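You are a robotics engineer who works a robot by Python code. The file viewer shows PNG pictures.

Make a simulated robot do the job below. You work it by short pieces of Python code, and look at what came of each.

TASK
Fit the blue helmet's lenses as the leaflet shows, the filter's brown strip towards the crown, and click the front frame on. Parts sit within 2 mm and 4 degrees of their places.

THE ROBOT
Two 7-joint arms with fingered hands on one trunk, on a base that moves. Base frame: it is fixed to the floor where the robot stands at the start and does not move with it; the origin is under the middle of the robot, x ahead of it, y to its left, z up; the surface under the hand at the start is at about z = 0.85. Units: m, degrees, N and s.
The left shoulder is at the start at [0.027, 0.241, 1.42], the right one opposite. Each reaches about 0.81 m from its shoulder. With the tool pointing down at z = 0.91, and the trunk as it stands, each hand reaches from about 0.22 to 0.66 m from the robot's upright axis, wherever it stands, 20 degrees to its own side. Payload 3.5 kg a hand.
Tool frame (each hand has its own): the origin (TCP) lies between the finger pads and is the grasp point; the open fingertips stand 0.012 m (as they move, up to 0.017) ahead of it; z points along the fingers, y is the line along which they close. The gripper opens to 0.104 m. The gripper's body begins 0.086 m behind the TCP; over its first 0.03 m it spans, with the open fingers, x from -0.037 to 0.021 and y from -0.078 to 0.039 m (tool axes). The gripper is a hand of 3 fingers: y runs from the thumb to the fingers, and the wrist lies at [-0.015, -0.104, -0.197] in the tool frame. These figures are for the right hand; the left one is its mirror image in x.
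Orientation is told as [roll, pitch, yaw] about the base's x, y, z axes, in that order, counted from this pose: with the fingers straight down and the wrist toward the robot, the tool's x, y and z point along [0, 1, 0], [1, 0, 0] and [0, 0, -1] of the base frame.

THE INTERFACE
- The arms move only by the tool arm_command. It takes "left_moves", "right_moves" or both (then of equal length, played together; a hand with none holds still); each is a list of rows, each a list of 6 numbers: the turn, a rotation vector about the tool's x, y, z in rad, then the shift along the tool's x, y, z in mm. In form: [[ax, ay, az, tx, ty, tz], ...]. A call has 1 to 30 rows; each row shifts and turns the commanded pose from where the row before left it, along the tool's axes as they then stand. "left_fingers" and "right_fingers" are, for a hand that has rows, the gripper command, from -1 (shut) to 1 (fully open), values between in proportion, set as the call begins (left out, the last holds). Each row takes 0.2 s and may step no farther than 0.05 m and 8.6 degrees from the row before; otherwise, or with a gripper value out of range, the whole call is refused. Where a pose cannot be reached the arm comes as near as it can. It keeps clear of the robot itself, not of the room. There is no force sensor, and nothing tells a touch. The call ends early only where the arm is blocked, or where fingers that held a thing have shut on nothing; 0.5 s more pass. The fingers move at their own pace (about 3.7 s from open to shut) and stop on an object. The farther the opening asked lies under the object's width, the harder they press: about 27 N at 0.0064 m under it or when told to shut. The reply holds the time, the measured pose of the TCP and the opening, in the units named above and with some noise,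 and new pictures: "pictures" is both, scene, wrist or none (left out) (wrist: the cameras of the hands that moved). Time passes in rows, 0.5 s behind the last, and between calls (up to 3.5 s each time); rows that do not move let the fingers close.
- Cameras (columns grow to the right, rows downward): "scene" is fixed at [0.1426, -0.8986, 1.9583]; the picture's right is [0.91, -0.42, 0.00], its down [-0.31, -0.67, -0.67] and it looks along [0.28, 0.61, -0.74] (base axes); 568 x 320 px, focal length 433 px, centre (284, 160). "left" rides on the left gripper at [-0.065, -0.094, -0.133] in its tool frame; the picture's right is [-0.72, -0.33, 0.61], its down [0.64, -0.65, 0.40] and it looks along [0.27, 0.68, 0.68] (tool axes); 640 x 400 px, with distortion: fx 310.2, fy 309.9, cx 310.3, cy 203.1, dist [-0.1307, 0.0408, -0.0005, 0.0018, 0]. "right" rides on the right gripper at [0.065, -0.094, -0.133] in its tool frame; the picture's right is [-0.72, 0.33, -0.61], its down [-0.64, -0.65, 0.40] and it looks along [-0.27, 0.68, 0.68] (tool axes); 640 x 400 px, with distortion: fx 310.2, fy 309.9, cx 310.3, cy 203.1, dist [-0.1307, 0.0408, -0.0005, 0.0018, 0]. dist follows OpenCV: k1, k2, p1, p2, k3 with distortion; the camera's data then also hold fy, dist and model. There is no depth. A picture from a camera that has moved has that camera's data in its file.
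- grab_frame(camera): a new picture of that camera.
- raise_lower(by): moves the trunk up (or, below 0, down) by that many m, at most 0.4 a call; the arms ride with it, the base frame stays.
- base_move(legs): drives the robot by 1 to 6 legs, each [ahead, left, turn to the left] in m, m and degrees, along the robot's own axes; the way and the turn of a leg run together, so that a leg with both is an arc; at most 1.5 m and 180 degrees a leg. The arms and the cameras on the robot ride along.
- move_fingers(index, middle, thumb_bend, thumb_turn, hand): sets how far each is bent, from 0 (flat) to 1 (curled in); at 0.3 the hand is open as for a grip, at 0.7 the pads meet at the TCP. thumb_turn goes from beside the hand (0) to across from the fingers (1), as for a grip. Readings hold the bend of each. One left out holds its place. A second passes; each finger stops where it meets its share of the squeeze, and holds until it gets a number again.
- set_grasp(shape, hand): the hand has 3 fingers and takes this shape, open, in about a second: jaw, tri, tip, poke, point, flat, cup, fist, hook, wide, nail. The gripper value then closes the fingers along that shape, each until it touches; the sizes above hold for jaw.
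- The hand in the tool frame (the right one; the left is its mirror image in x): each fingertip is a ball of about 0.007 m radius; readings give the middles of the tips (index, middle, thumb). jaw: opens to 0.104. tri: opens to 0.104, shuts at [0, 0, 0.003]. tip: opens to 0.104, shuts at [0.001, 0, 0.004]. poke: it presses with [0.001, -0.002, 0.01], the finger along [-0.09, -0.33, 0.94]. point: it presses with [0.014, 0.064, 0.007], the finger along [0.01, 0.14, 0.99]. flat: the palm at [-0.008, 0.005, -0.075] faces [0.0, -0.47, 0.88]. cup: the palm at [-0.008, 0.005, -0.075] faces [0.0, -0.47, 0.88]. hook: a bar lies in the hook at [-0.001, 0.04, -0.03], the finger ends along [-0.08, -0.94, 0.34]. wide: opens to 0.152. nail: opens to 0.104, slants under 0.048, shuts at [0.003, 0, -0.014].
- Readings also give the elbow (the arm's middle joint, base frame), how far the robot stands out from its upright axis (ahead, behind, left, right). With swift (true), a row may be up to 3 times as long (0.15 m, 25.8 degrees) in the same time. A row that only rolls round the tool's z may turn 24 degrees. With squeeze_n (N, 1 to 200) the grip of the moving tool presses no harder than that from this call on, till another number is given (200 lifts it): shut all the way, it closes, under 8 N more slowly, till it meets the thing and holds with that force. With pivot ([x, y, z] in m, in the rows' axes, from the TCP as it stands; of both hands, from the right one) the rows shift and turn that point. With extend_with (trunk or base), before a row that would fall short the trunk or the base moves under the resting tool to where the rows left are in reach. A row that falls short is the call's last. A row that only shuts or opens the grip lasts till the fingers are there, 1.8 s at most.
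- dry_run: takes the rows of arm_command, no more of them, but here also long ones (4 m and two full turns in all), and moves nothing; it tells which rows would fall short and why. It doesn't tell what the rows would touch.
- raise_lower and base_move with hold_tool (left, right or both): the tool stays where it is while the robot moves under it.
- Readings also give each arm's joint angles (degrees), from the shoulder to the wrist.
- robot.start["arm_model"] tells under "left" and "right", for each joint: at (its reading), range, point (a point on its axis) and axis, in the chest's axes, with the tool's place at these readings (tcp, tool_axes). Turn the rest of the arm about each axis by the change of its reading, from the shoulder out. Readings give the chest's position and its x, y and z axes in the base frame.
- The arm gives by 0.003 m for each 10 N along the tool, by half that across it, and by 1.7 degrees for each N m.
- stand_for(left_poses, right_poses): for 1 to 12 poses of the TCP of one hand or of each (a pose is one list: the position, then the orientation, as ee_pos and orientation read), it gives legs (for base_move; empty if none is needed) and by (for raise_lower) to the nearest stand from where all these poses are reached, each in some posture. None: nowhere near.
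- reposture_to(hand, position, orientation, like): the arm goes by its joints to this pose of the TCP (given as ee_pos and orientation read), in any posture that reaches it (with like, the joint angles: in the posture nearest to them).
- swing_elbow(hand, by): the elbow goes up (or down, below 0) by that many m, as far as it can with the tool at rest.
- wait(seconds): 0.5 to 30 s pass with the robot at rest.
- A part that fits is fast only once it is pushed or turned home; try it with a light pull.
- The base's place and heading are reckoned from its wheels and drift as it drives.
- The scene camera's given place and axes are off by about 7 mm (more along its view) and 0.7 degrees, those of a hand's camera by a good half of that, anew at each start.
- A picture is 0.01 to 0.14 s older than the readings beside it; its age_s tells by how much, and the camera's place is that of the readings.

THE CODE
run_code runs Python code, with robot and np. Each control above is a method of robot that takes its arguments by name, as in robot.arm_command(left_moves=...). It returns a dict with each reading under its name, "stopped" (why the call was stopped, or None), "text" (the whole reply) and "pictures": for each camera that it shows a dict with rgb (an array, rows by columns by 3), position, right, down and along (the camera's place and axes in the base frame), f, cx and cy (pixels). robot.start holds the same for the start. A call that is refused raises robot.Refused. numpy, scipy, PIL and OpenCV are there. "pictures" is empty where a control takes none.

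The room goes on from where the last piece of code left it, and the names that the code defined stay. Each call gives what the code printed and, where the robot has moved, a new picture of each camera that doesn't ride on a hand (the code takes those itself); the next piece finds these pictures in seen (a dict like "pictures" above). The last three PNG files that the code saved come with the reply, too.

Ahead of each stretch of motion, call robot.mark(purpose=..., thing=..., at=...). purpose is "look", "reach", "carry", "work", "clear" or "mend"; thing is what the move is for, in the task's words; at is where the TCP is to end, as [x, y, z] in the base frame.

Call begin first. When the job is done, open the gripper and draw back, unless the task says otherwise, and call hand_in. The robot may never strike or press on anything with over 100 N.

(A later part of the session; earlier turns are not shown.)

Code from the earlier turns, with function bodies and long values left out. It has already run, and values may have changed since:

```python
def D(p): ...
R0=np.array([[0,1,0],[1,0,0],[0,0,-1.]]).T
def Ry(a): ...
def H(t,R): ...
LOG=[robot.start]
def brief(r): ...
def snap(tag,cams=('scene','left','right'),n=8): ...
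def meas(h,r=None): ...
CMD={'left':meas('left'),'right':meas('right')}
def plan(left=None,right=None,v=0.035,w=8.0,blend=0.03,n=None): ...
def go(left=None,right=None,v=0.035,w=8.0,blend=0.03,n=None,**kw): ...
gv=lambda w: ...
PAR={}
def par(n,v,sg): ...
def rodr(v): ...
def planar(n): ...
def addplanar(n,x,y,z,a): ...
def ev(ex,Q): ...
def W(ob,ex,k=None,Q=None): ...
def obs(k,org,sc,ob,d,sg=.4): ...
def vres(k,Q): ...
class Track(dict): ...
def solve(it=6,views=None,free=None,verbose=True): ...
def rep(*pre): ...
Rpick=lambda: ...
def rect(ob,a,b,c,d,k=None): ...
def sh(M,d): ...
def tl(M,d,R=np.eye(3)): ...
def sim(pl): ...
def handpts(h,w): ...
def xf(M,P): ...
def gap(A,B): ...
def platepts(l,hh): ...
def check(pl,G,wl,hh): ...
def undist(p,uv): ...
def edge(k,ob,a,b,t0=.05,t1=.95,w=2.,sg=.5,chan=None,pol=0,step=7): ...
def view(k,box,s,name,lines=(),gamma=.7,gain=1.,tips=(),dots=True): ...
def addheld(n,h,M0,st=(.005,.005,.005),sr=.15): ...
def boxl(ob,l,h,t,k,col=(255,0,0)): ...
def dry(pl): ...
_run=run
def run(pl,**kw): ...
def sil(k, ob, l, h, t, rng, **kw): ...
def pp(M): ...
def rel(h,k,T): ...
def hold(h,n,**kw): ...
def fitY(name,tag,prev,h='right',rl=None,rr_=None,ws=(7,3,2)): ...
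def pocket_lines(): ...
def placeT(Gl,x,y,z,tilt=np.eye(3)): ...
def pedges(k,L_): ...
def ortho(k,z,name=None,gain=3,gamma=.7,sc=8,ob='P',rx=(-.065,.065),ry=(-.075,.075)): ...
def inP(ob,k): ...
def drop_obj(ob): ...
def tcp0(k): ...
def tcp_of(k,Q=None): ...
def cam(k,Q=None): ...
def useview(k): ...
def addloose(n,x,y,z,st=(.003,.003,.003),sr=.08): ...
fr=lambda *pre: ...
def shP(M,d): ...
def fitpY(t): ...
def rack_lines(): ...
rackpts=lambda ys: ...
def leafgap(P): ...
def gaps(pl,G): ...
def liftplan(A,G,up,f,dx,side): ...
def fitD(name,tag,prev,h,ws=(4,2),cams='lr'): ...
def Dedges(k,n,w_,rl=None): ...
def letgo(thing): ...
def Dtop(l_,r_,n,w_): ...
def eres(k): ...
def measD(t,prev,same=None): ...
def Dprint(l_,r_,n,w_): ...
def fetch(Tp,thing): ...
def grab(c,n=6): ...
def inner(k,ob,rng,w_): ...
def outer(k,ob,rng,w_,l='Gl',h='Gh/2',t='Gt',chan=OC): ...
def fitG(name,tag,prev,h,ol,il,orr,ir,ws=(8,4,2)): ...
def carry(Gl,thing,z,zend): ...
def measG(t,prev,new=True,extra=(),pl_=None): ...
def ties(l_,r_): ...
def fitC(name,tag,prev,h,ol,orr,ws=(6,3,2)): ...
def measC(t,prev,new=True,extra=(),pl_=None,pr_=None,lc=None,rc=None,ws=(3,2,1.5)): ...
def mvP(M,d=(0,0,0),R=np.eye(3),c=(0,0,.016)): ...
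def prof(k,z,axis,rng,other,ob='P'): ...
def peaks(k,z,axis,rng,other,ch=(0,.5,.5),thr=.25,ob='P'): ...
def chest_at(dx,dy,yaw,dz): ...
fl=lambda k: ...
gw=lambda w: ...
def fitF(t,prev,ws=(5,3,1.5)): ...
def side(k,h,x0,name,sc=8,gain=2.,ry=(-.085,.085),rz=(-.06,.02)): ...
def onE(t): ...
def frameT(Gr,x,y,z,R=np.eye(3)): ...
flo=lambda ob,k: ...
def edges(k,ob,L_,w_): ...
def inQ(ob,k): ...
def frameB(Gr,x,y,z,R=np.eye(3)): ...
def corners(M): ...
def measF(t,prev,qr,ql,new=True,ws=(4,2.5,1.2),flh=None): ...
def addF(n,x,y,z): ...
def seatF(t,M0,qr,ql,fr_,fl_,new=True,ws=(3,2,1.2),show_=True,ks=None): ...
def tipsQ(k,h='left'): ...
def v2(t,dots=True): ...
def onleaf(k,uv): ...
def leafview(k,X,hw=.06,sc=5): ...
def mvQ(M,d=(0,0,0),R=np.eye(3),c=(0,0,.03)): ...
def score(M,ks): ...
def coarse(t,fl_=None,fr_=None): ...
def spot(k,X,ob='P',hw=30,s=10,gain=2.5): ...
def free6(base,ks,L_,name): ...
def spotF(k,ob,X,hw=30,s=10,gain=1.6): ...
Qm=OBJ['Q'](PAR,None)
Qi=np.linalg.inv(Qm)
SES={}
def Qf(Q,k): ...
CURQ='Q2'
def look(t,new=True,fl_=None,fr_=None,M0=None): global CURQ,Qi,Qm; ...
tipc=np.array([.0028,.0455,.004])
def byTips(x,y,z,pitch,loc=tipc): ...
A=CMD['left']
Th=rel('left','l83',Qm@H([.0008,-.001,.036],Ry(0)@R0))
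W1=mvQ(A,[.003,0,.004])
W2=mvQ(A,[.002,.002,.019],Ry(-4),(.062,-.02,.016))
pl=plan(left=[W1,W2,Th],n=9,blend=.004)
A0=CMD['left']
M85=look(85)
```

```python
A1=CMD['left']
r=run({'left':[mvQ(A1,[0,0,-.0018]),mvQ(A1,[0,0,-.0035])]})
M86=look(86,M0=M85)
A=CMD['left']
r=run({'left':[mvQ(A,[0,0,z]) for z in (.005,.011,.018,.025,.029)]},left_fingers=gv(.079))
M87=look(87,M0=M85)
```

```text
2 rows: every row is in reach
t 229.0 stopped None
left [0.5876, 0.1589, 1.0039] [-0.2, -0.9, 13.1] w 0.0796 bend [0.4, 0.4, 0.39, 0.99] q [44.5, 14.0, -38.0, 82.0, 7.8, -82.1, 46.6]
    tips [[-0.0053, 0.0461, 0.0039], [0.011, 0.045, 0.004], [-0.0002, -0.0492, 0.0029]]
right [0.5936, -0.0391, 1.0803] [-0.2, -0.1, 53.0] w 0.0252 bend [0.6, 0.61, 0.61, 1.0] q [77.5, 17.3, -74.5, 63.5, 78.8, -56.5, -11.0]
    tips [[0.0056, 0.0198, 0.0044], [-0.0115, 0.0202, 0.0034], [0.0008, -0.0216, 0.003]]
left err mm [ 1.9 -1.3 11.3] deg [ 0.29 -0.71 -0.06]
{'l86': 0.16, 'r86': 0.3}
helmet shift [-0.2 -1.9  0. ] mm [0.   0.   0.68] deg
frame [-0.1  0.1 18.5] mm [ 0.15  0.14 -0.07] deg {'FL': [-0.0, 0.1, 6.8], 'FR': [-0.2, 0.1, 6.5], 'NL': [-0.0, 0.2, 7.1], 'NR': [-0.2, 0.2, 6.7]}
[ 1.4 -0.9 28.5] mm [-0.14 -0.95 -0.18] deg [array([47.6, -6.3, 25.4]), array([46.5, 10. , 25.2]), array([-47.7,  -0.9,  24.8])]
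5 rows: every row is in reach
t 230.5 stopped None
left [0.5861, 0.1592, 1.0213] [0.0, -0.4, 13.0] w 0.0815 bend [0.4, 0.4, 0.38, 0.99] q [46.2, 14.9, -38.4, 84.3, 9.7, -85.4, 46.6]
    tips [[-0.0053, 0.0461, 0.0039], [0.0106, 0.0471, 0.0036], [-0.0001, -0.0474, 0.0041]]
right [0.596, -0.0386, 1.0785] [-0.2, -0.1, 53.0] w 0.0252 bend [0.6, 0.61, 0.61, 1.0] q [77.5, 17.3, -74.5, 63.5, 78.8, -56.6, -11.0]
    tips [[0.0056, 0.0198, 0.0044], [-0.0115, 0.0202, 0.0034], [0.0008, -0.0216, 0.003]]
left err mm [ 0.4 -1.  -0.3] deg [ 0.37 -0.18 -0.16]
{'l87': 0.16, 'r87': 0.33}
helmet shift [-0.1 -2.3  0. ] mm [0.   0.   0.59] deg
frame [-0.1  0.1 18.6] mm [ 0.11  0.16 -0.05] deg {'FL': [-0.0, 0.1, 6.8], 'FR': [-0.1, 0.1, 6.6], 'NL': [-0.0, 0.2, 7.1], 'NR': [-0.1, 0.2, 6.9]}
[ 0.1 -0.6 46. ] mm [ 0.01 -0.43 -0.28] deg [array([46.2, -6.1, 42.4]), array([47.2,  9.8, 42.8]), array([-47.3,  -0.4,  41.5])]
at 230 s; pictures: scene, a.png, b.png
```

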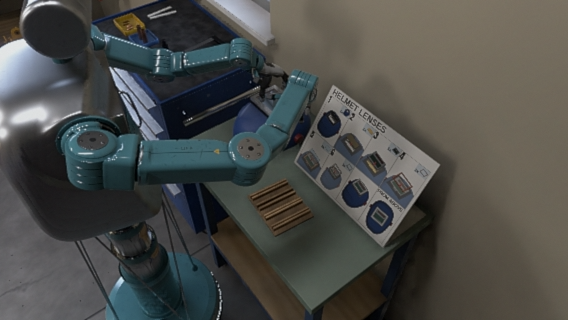

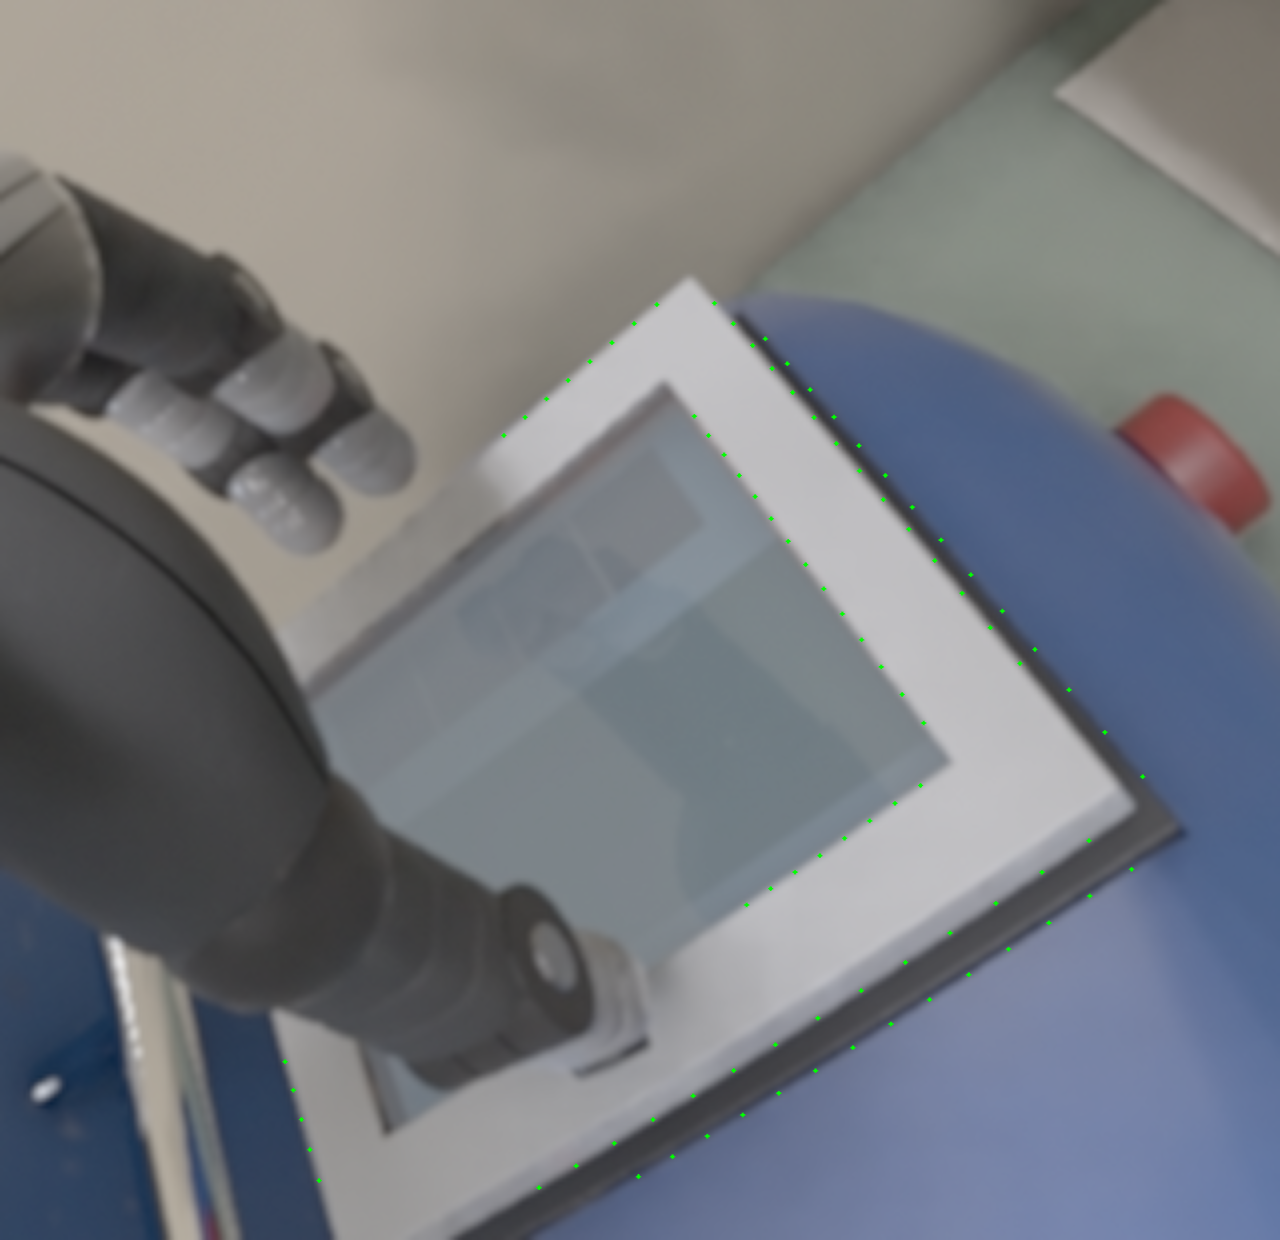

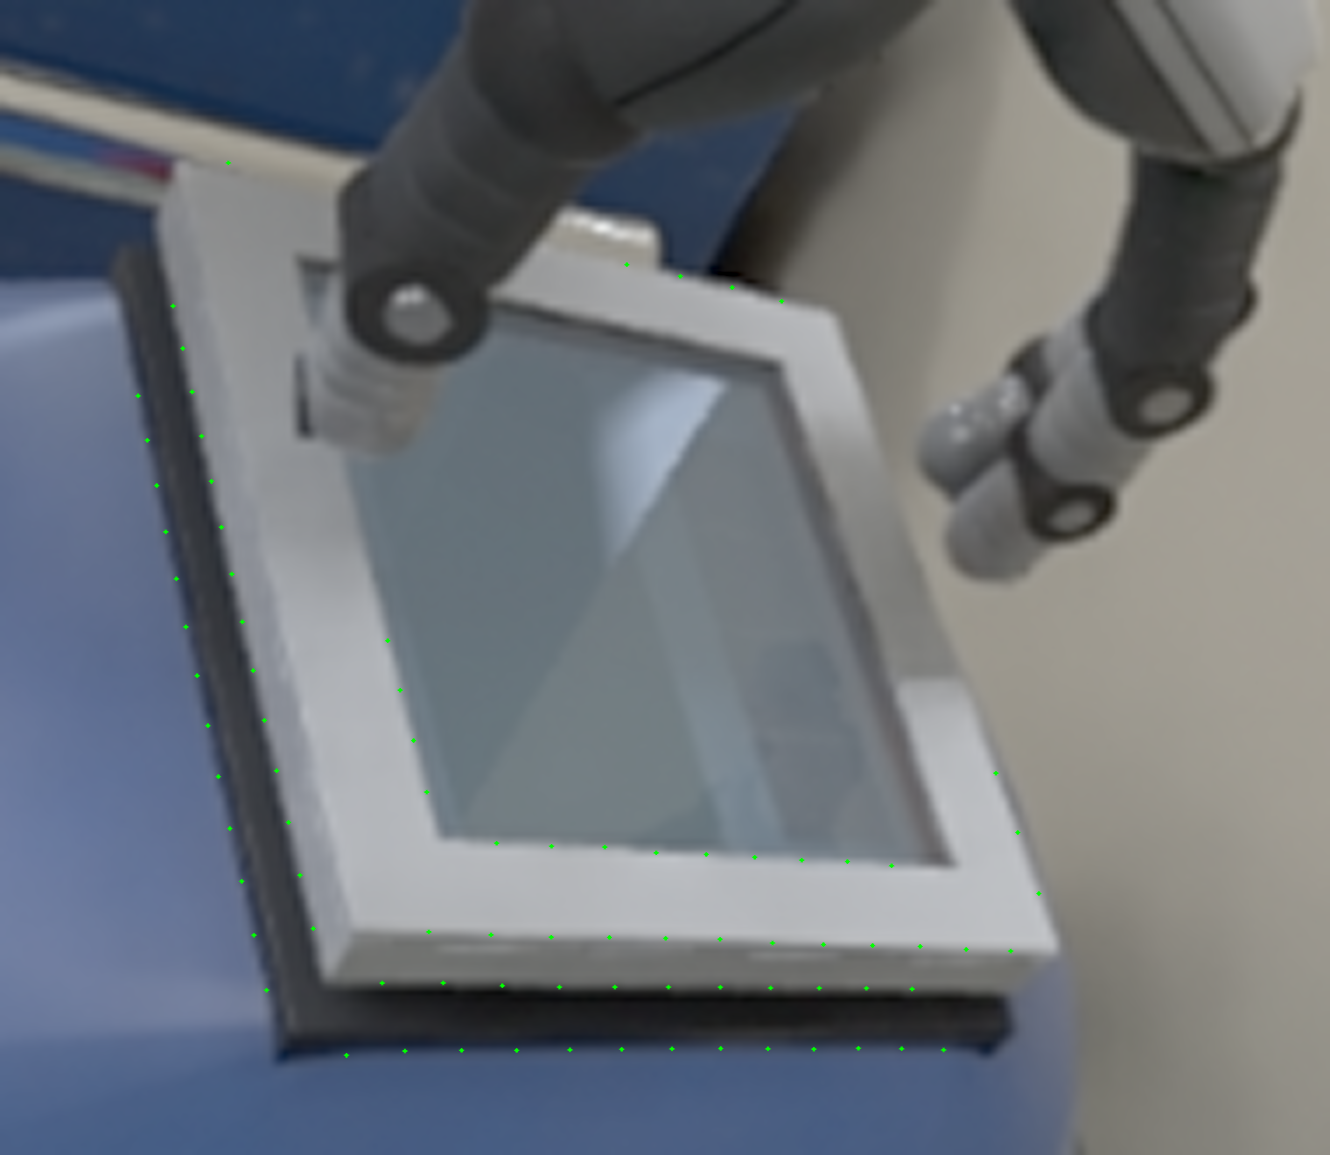

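```python
M88=look(88,M0=M87)
print(M88)
print(Qm)
```

```text
{'l88': 0.18, 'r88': 0.33}
helmet shift [-0.  -2.3  0. ] mm [0.   0.   0.59] deg
frame [-0.   0.1 18.6] mm [ 0.12  0.15 -0.05] deg {'FL': [-0.0, 0.1, 6.8], 'FR': [-0.1, 0.1, 6.5], 'NL': [-0.0, 0.2, 7.1], 'NR': [-0.1, 0.2, 6.8]}
[ 0.1 -0.6 46. ] mm [ 0.01 -0.43 -0.28] deg [array([46.2, -6.1, 42.4]), array([47.2,  9.8, 42.8]), array([-47.3,  -0.4,  41.5])]
[[ 1.      0.0009  0.0026 -0.    ]
 [-0.0009  1.     -0.0022  0.0001]
 [-0.0026  0.0022  1.      0.0186]
 [ 0.      0.      0.      1.    ]]
[[ 0.9734 -0.2292  0.      0.5865]
 [ 0.2292  0.9734  0.      0.1597]
 [ 0.      0.      1.      0.9747]
 [ 0.      0.      0.      1.    ]]
at 230 s; pictures: a.png, b.png
```

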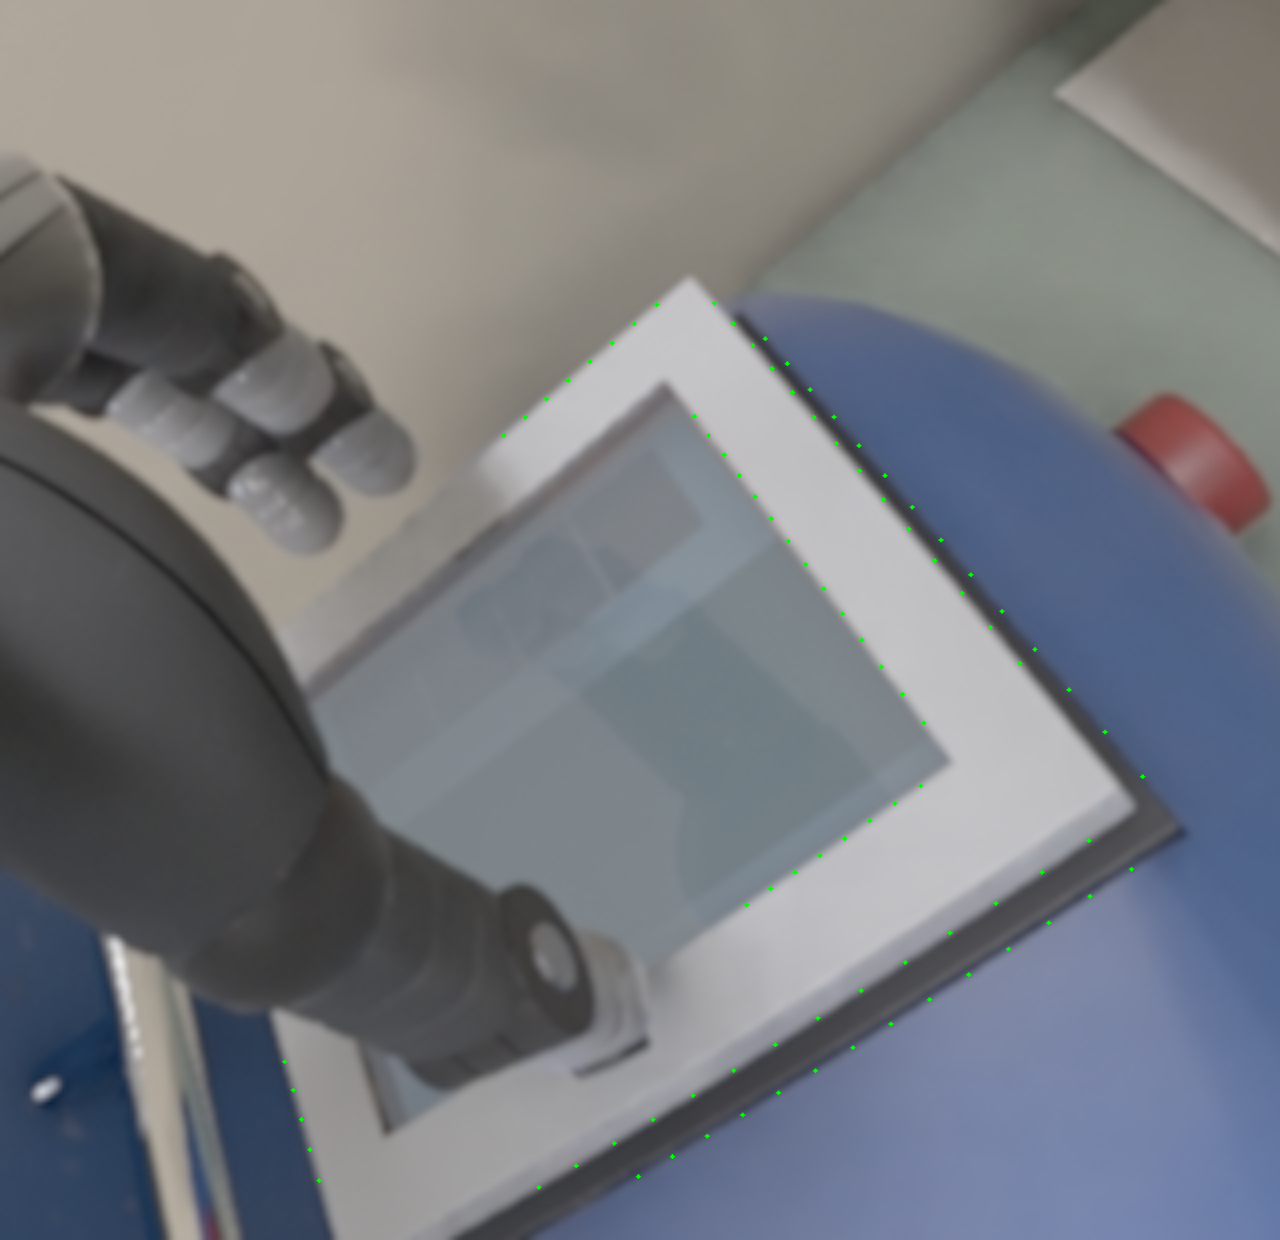

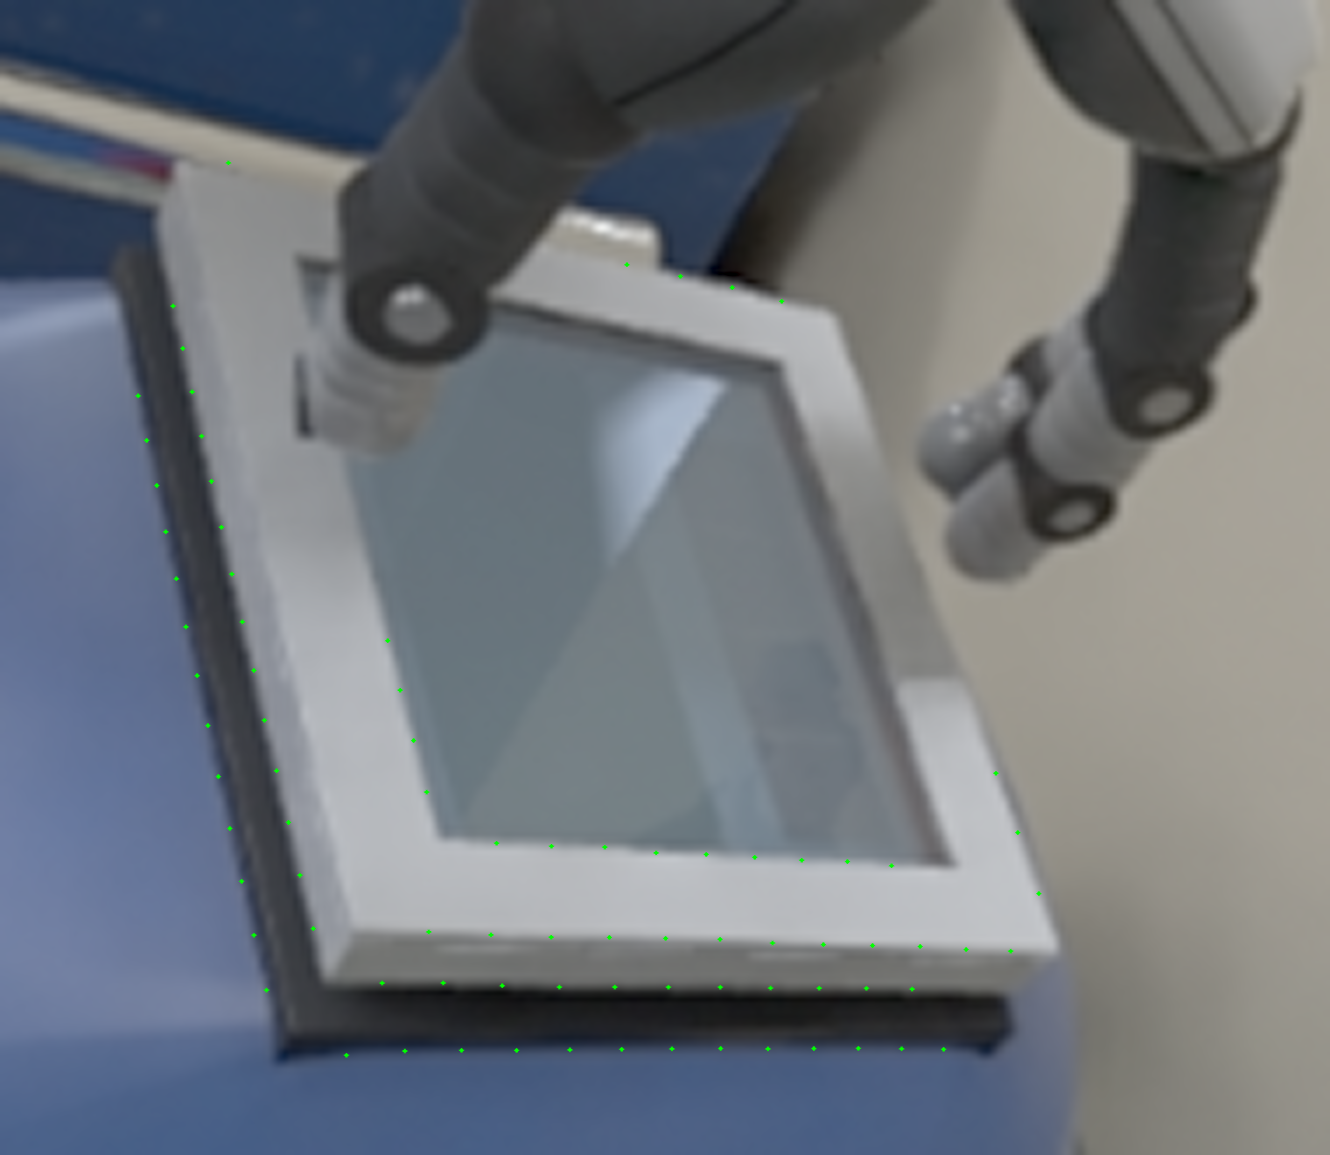

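```python
print([k for k in LOG[-1].keys()])
for i,r in enumerate(LOG):
    for h in ('left','right'):
        ft=r.get(h+'_fingertips')
        if ft is None: continue
        ft=np.array(ft)
        if ft[0,1]-ft[2,1]>0.112 and i>len(LOG)-45:
            print(i,h,r.get('time'),{k:v for k,v in r.items() if h in k and ('open' in k or 'bend' in k or 'shape' in k or 'grasp' in k)},(ft*1000).round(1).tolist())
print(len(LOG))
print(LOG[-1]['text'])
print(pp(Qi@CMD['left']@H([0,0,0],R0.T)))
```

```text
['stopped', 'text', 'time', 'left_ee_pos', 'left_orientation', 'left_grip_width', 'left_shape', 'left_bend', 'left_fingertips', 'left_joint angles', 'left_elbow', 'right_ee_pos', 'right_orientation', 'right_grip_width', 'right_shape', 'right_bend', 'right_fingertips', 'right_joint angles', 'right_elbow', "left joints allow a turn about the tool's z of", 'trunk travel left (down, up)', 'robot x, y, heading', 'stands out', 'chest position', 'chest axes', 'pictures']
41 left 104.0 {'left_shape': 'jaw', 'left_bend': [0.32, 0.32, 0.33, 0.97]} [[-6.3, 56.4, 2.7], [11.0, 56.0, 4.8], [0.0, -57.0, 2.4]]
42 left 107.3 {'left_shape': 'jaw', 'left_bend': [0.32, 0.3, 0.34, 0.97]} [[-5.9, 57.4, 1.2], [11.0, 58.8, 3.6], [-0.4, -59.6, 1.4]]
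43 left 114.6 {'left_shape': 'jaw', 'left_bend': [0.32, 0.3, 0.34, 0.97]} [[-5.9, 57.4, 1.2], [11.0, 58.8, 3.6], [-0.4, -59.6, 1.4]]
44 left 116.5 {'left_shape': 'jaw', 'left_bend': [0.32, 0.3, 0.34, 0.97]} [[-5.9, 57.4, 1.2], [11.0, 58.8, 3.6], [-0.4, -59.6, 1.4]]
45 left 121.2 {'left_shape': 'jaw', 'left_bend': [0.32, 0.3, 0.34, 0.97]} [[-5.9, 57.4, 1.2], [11.0, 58.8, 3.6], [-0.4, -59.6, 1.4]]
46 left 132.5 {'left_shape': 'jaw', 'left_bend': [0.32, 0.3, 0.34, 0.97]} [[-5.9, 57.4, 1.2], [11.0, 58.8, 3.6], [-0.4, -59.6, 1.4]]
55 left 153.7 {'left_shape': 'jaw', 'left_bend': [0.33, 0.31, 0.33, 0.97]} [[-5.8, 53.9, 4.4], [11.4, 58.0, 3.6], [-0.1, -59.1, 1.8]]
55 right 153.7 {'right_shape': 'jaw', 'right_bend': [0.32, 0.3, 0.34, 0.97]} [[6.3, 58.7, 1.5], [-11.0, 58.7, 3.5], [0.0, -59.1, 2.1]]
56 left 154.9 {'left_shape': 'jaw', 'left_bend': [0.33, 0.31, 0.33, 0.97]} [[-5.8, 53.9, 4.4], [11.4, 58.0, 3.6], [-0.1, -59.1, 1.8]]
56 right 154.9 {'right_shape': 'wide', 'right_bend': [0.15, 0.16, 0.0, 1.0]} [[5.8, 82.4, -14.3], [-11.4, 83.1, -13.2], [0.9, -83.3, -14.1]]
57 left 159.8 {'left_shape': 'jaw', 'left_bend': [0.33, 0.31, 0.33, 0.97]} [[-5.8, 53.9, 4.4], [11.4, 58.0, 3.6], [-0.1, -59.1, 1.8]]
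57 right 159.8 {'right_shape': 'wide', 'right_bend': [0.29, 0.27, 0.11, 0.98]} [[6.9, 62.6, -1.4], [-11.0, 64.9, 0.0], [0.3, -64.9, -2.2]]
58 left 164.6 {'left_shape': 'jaw', 'left_bend': [0.33, 0.31, 0.33, 0.97]} [[-5.8, 53.9, 4.4], [11.4, 58.0, 3.6], [-0.1, -59.1, 1.8]]
58 right 164.6 {'right_shape': 'wide', 'right_bend': [0.26, 0.26, 0.04, 0.98]} [[6.0, 66.4, -2.0], [-11.5, 66.0, 0.5], [0.3, -66.8, -3.5]]
59 left 167.1 {'left_shape': 'jaw', 'left_bend': [0.33, 0.31, 0.33, 0.97]} [[-5.8, 53.9, 4.4], [11.4, 58.0, 3.6], [-0.1, -59.1, 1.8]]
59 right 167.1 {'right_shape': 'wide', 'right_bend': [0.3, 0.31, 0.28, 0.97]} [[6.0, 58.0, 3.0], [-11.1, 58.1, 4.1], [-1.0, -61.3, 1.1]]
60 left 169.7 {'left_shape': 'jaw', 'left_bend': [0.33, 0.31, 0.33, 0.97]} [[-5.8, 53.9, 4.4], [11.4, 58.0, 3.6], [-0.1, -59.1, 1.8]]
61 left 179.1 {'left_shape': 'jaw', 'left_bend': [0.33, 0.31, 0.33, 0.97]} [[-5.8, 53.9, 4.4], [11.4, 58.0, 3.6], [-0.1, -59.1, 1.8]]
62 left 183.2 {'left_shape': 'jaw', 'left_bend': [0.33, 0.31, 0.33, 0.97]} [[-5.8, 53.9, 4.4], [11.4, 58.0, 3.6], [-0.1, -59.1, 1.8]]
63 left 187.1 {'left_shape': 'jaw', 'left_bend': [0.33, 0.31, 0.33, 0.97]} [[-5.8, 53.9, 4.4], [11.4, 58.0, 3.6], [-0.1, -59.1, 1.8]]
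64 left 189.6 {'left_shape': 'jaw', 'left_bend': [0.33, 0.31, 0.33, 0.97]} [[-5.8, 53.9, 4.4], [11.4, 58.0, 3.6], [-0.1, -59.1, 1.8]]
85
time: 230.5
left_ee_pos: [0.5861, 0.1592, 1.0213]
left_orientation: [0.0, -0.4, 13.0]
left_grip_width: 0.0815
left_shape: jaw
left_bend: [0.4, 0.4, 0.38, 0.99]
left_fingertips: [[-0.0053, 0.0461, 0.0039], [0.0106, 0.0471, 0.0036], [-0.0001, -0.0474, 0.0041]]
left_joint angles: [46.2, 14.9, -38.4, 84.3, 9.7, -85.4, 46.6]
left_elbow: [0.2556, 0.3003, 1.1414]
right_ee_pos: [0.596, -0.0386, 1.0785]
right_orientation: [-0.2, -0.1, 53.0]
right_grip_width: 0.0252
right_shape: wide
right_bend: [0.6, 0.61, 0.61, 1.0]
right_fingertips: [[0.0056, 0.0198, 0.0044], [-0.0115, 0.0202, 0.0034], [0.0008, -0.0216, 0.003]]
right_joint angles: [77.5, 17.3, -74.5, 63.5, 78.8, -56.6, -11.0]
right_elbow: [0.3241, -0.3022, 1.2707]
left joints allow a turn about the tool's z of: [100.0, -80.0]
trunk travel left (down, up): [-0.435, 0.319]
robot x, y, heading: [-0.0005, 0.0022, 0.4]
stands out: [0.657, 0.24, 0.374, 0.378]
chest position: [0.0156, -0.0008, 1.3405]
chest axes: [[0.999, 0.0, -0.0453], [0.0, 1.0, 0.0], [0.0453, 0.0, 0.999]]
[-0.7  0.6 46.8] mm [-0.32 -0.14 -0.09] deg
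at 230 s; pictures: none, as the robot has not moved
```

```python
print({k:round(float(v),4) for k,v in PAR.items() if not any(ch.isdigit() for ch in k)})
for i in (58,59,60):
    r=LOG[i]; M=meas('right',r); print(i,r['right_ee_pos'],r['right_orientation'],r['right_grip_width'],r['stopped'],[np.round((M@np.r_[x,1])[:3],4).tolist() for x in r['right_fingertips']])
for t in range(78,89):
    try: print(t,pp(inQ(f'pF{t}',f'l{t}')))
    except Exception as e: print(t,'-')
```

```text
{'Kx': 0.4605, 'Ky': -0.1677, 'Kz': 0.8588, 'Ka': 0.1167, 'Px': 0.586, 'Py': 0.162, 'Pz': 0.9747, 'Pa': 0.221, 'Fx': 0.498, 'Fy': -0.3718, 'Fz': 0.8618, 'Fa': 0.3881, 'kl': 0.0695, 'rl': 0.0657, 'rh': 0.0156, 'ya': -0.0741, 'yb': -0.0689, 'yc': -0.0642, 'yd': -0.0592, 'ca': -0.0296, 'cb': -0.0245, 'cc': -0.0209, 'cd': -0.0156, 'Yx': 0.0001, 'Yy': -0.0667, 'Yh': 0.051, 'Yl': 0.0541, 'Cx': 0.0002, 'Cy': -0.0169, 'Ch': 0.0899, 'Cl': 0.0548, 'Dx': 0.0001, 'Dh': 0.0897, 'Dl': 0.0548, 'Gx': 0.0001, 'Gh': 0.09, 'Gl': 0.0551, 'Gw': 0.0061, 'oa': 0.0495, 'ob': 0.0596, 'wt': 0.0042, 'wh': 0.0144, 'ba': 0.0565, 'bb': 0.0663, 'nw': 0.0163, 'rx': 0.0136, 'rd': 0.0043, 'fa': 0.0539, 'fb': 0.0638, 'fi': 0.04, 'fj': 0.0496, 'Yt': 0.0011, 'Ct': 0.001, 'Dt': 0.0044, 'Gt': 0.0015, 'ry': 0.0535, 'wy': 0.0474, 'gx': 0.0484, 'sx': 0.0395, 'fh': 0.0118, 'ft': 0.0027, 'Ex': 0.4868, 'Ey': -0.3762, 'Ez': 0.8622, 'Ea': 0.4045, 'Qx': 0.5857, 'Qy': 0.1621, 'Qz': 0.9741, 'Qa': 0.2241, 'bt': 0.0062}
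58 [0.4979, -0.3693, 0.8603] [0.0, 0.1, 22.3] 0.1196 None [[0.5571, -0.3386, 0.8622], [0.5633, -0.3549, 0.8597], [0.436, -0.3944, 0.8639]]
59 [0.4988, -0.3691, 0.8632] [0.0, 0.1, 22.2] 0.1026 None [[0.5502, -0.3416, 0.8601], [0.5568, -0.3574, 0.859], [0.4424, -0.3932, 0.8622]]
60 [0.4986, -0.3701, 0.8949] [-0.3, -0.1, 22.3] 0.0925 stopped in row 6 (right hand): the held thing left the tool; the commanded pose is now the measured one [[0.5469, -0.3438, 0.891], [0.5524, -0.36, 0.8907], [0.4487, -0.3923, 0.8912]]
78 [ 0.7  0.8 24.5] mm [-4.24  2.08  0.34] deg
79 [ 0.8  1.4 24.6] mm [-5.5   1.12  0.41] deg
80 [ 0.7  1.3 24.9] mm [-5.42  1.22  0.41] deg
81 [ 1.6  1.2 22.5] mm [-1.15  4.03  0.29] deg
82 -
83 -
84 [-0.2 -0.  19.6] mm [ 0.09  0.27 -0.  ] deg
85 [-0.   0.1 18.4] mm [ 0.11  0.21 -0.06] deg
86 [-0.1  0.1 18.5] mm [ 0.15  0.14 -0.07] deg
87 [-0.1  0.1 18.6] mm [ 0.11  0.16 -0.05] deg
88 [-0.   0.1 18.6] mm [ 0.12  0.15 -0.05] deg
at 230 s; pictures: none, as the robot has not moved
```

```python
Gp=mvQ(CMD['left'],(0.0007,0,-0.0325))
print(pp(Qi@Gp@H([0,0,0],R0.T)))
pl=plan(left=[Gp],v=0.008,n=7)
assert dry(pl)
robot.mark(purpose='reach',thing='front frame',at=[float(x) for x in Gp[:3,3]])
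r=robot.set_grasp(shape='wide',hand='left'); brief(r)
r=_run(pl,left_fingers=gw(0.122),squeeze_n=6)
snap(89,('left','right')); tipsQ('l89')
v2(89)
```

```text
[ 0.   0.6 14.3] mm [-0.32 -0.14 -0.09] deg
7 rows: every row is in reach
t 231.4 stopped None
left [0.5861, 0.1596, 1.0212] [0.0, -0.4, 13.0] w 0.1475 bend [0.17, 0.18, 0.0, 1.0] q [46.2, 14.9, -38.4, 84.3, 9.7, -85.4, 46.6]
    tips [[-0.0057, 0.0788, -0.0122], [0.0109, 0.0805, -0.0106], [-0.001, -0.0827, -0.0129]]
right [0.5959, -0.0384, 1.0784] [-0.1, -0.1, 53.0] w 0.0252 bend [0.6, 0.61, 0.61, 1.0] q [77.5, 17.3, -74.5, 63.5, 78.8, -56.6, -11.0]
    tips [[0.0056, 0.0198, 0.0044], [-0.0115, 0.0202, 0.0034], [0.0008, -0.0216, 0.003]]
t 233.2 stopped None
left [0.5876, 0.1587, 0.9884] [0.0, -0.4, 13.0] w 0.1242 bend [0.26, 0.25, 0.0, 1.0] q [43.9, 14.3, -39.2, 80.8, 8.0, -80.4, 47.4]
    tips [[-0.0055, 0.0663, -0.0024], [0.011, 0.068, -0.0017], [-0.0009, -0.069, -0.003]]
right [0.5959, -0.0385, 1.0784] [-0.2, -0.1, 53.0] w 0.0252 bend [0.6, 0.61, 0.61, 1.0] q [77.5, 17.3, -74.5, 63.5, 78.8, -56.5, -11.0]
    tips [[0.0056, 0.0198, 0.0044], [-0.0115, 0.0202, 0.0034], [0.0008, -0.0216, 0.003]]
left err mm [ 1.2 -1.6 -0.7] deg [ 0.37 -0.18 -0.16]
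[ 1.2 -1.3 13.8] mm [-0.01 -0.44 -0.25] deg [array([67.4, -7.1, 16.7]), array([69.2,  9.4, 16. ]), array([-67.9,  -1.9,  16.3])]
at 233 s; pictures: scene, a.png, b.png
```

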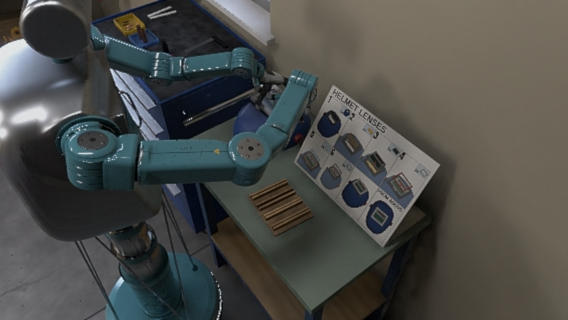

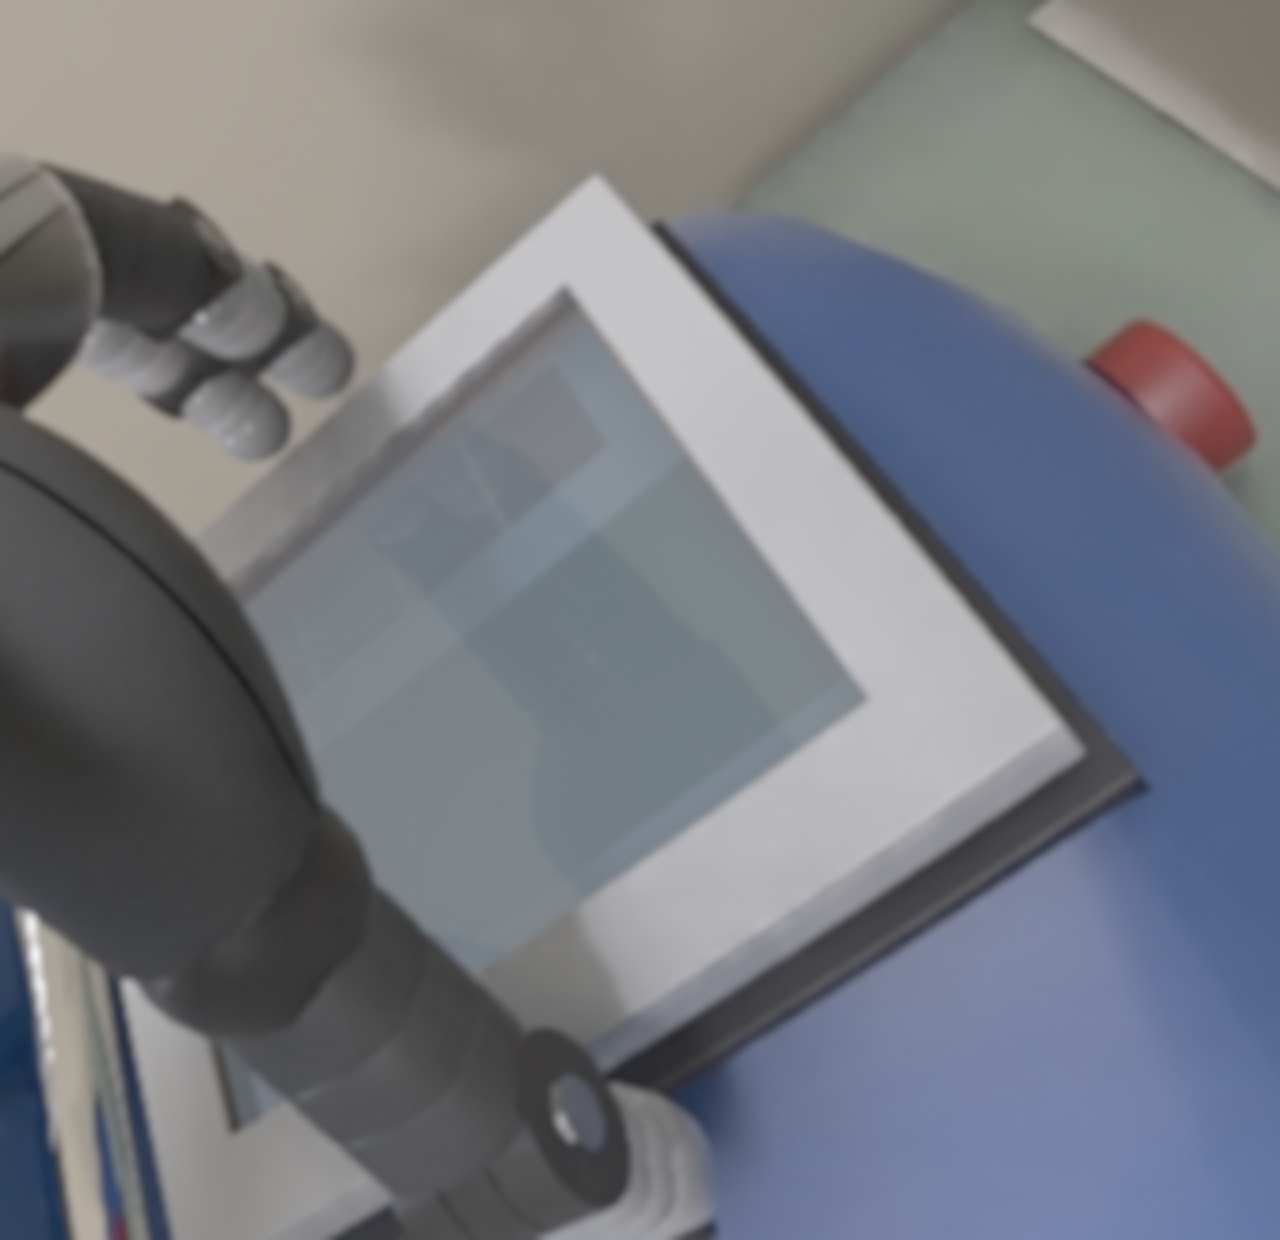

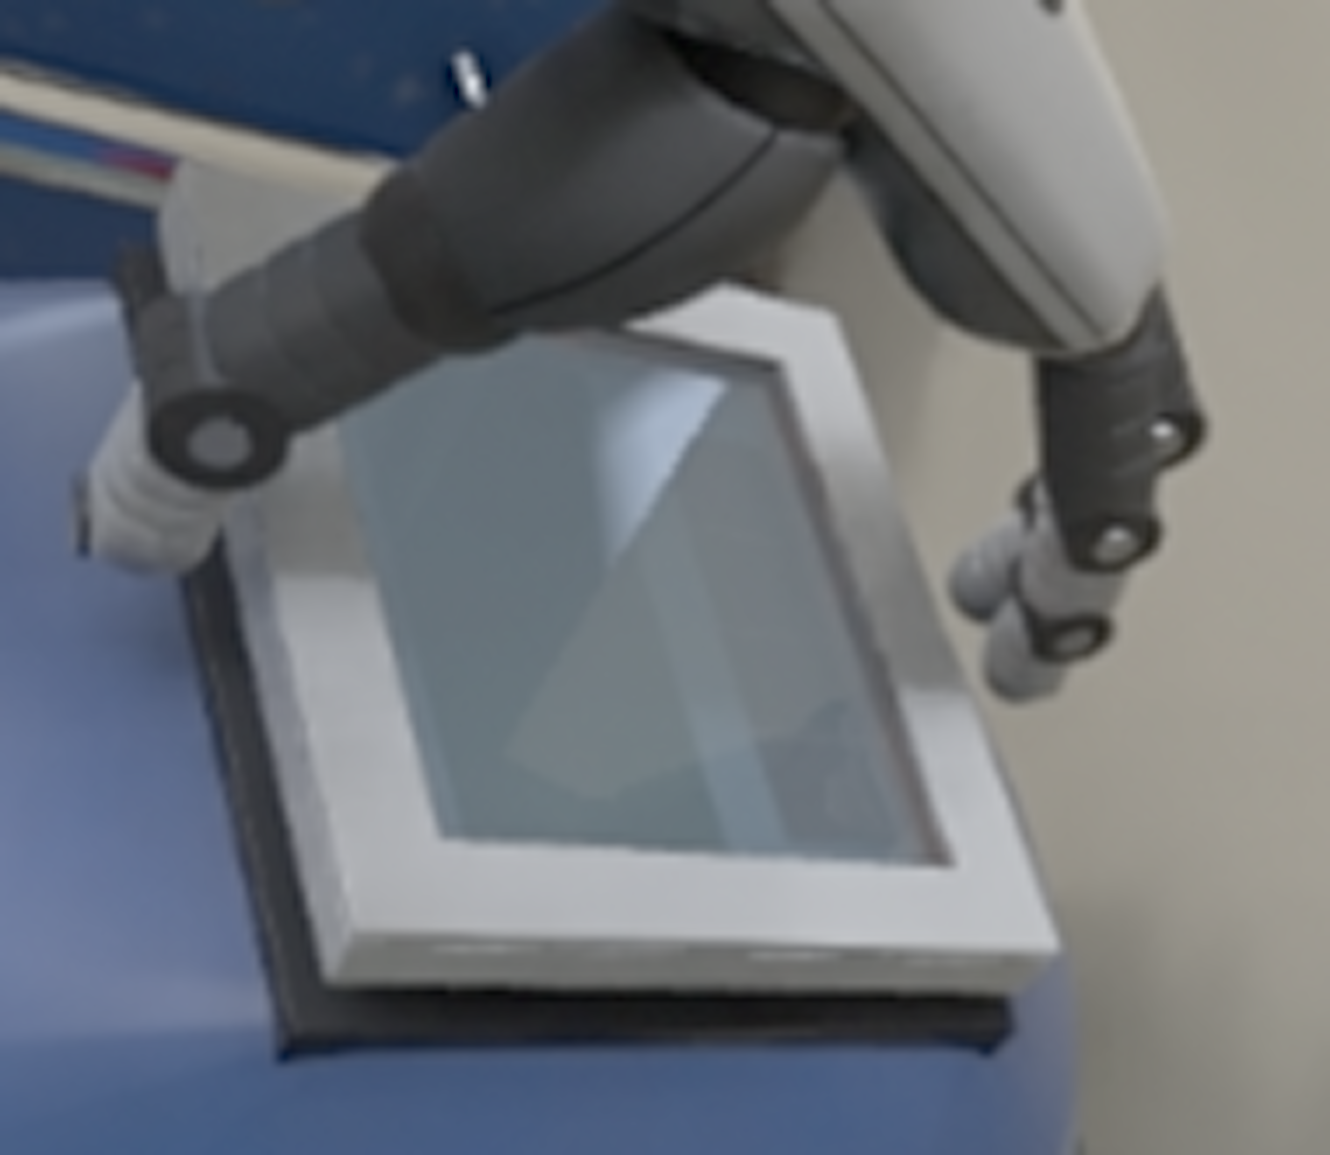

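```python
G2=mvQ(CMD['left'],(-0.001,0,0))
robot.mark(purpose='reach',thing='front frame',at=[float(x) for x in G2[:3,3]])
r=_run({'left':[G2]*7},left_fingers=gw(0.098),squeeze_n=8)
snap(90,('left','right')); tipsQ('l90')
v2(90)
```

```text
t 234.7 stopped None
left [0.5865, 0.159, 0.9889] [0.0, -0.5, 13.1] w 0.1055 bend [0.28, 0.3, 0.34, 0.97] q [43.8, 14.5, -39.2, 81.2, 8.0, -80.6, 47.5]
    tips [[-0.0058, 0.0616, 0.0024], [0.0109, 0.0601, 0.003], [-0.0005, -0.0613, 0.0011]]
right [0.5957, -0.0385, 1.0784] [-0.2, -0.1, 53.0] w 0.0252 bend [0.6, 0.61, 0.61, 1.0] q [77.5, 17.3, -74.5, 63.5, 78.8, -56.5, -11.0]
    tips [[0.0056, 0.0198, 0.0044], [-0.0115, 0.0202, 0.0034], [0.0008, -0.0216, 0.003]]
left err mm [ 1.1 -1.1 -0.2] deg [ 0.4  -0.28 -0.06]
[ 0.5 -0.7 14.1] mm [-0.02 -0.47 -0.19] deg [array([62.1, -6.7, 12.2]), array([60.6, 10. , 11.6]), array([-60.8,  -1. ,  12.5])]
at 235 s; pictures: scene, a.png, b.png
```

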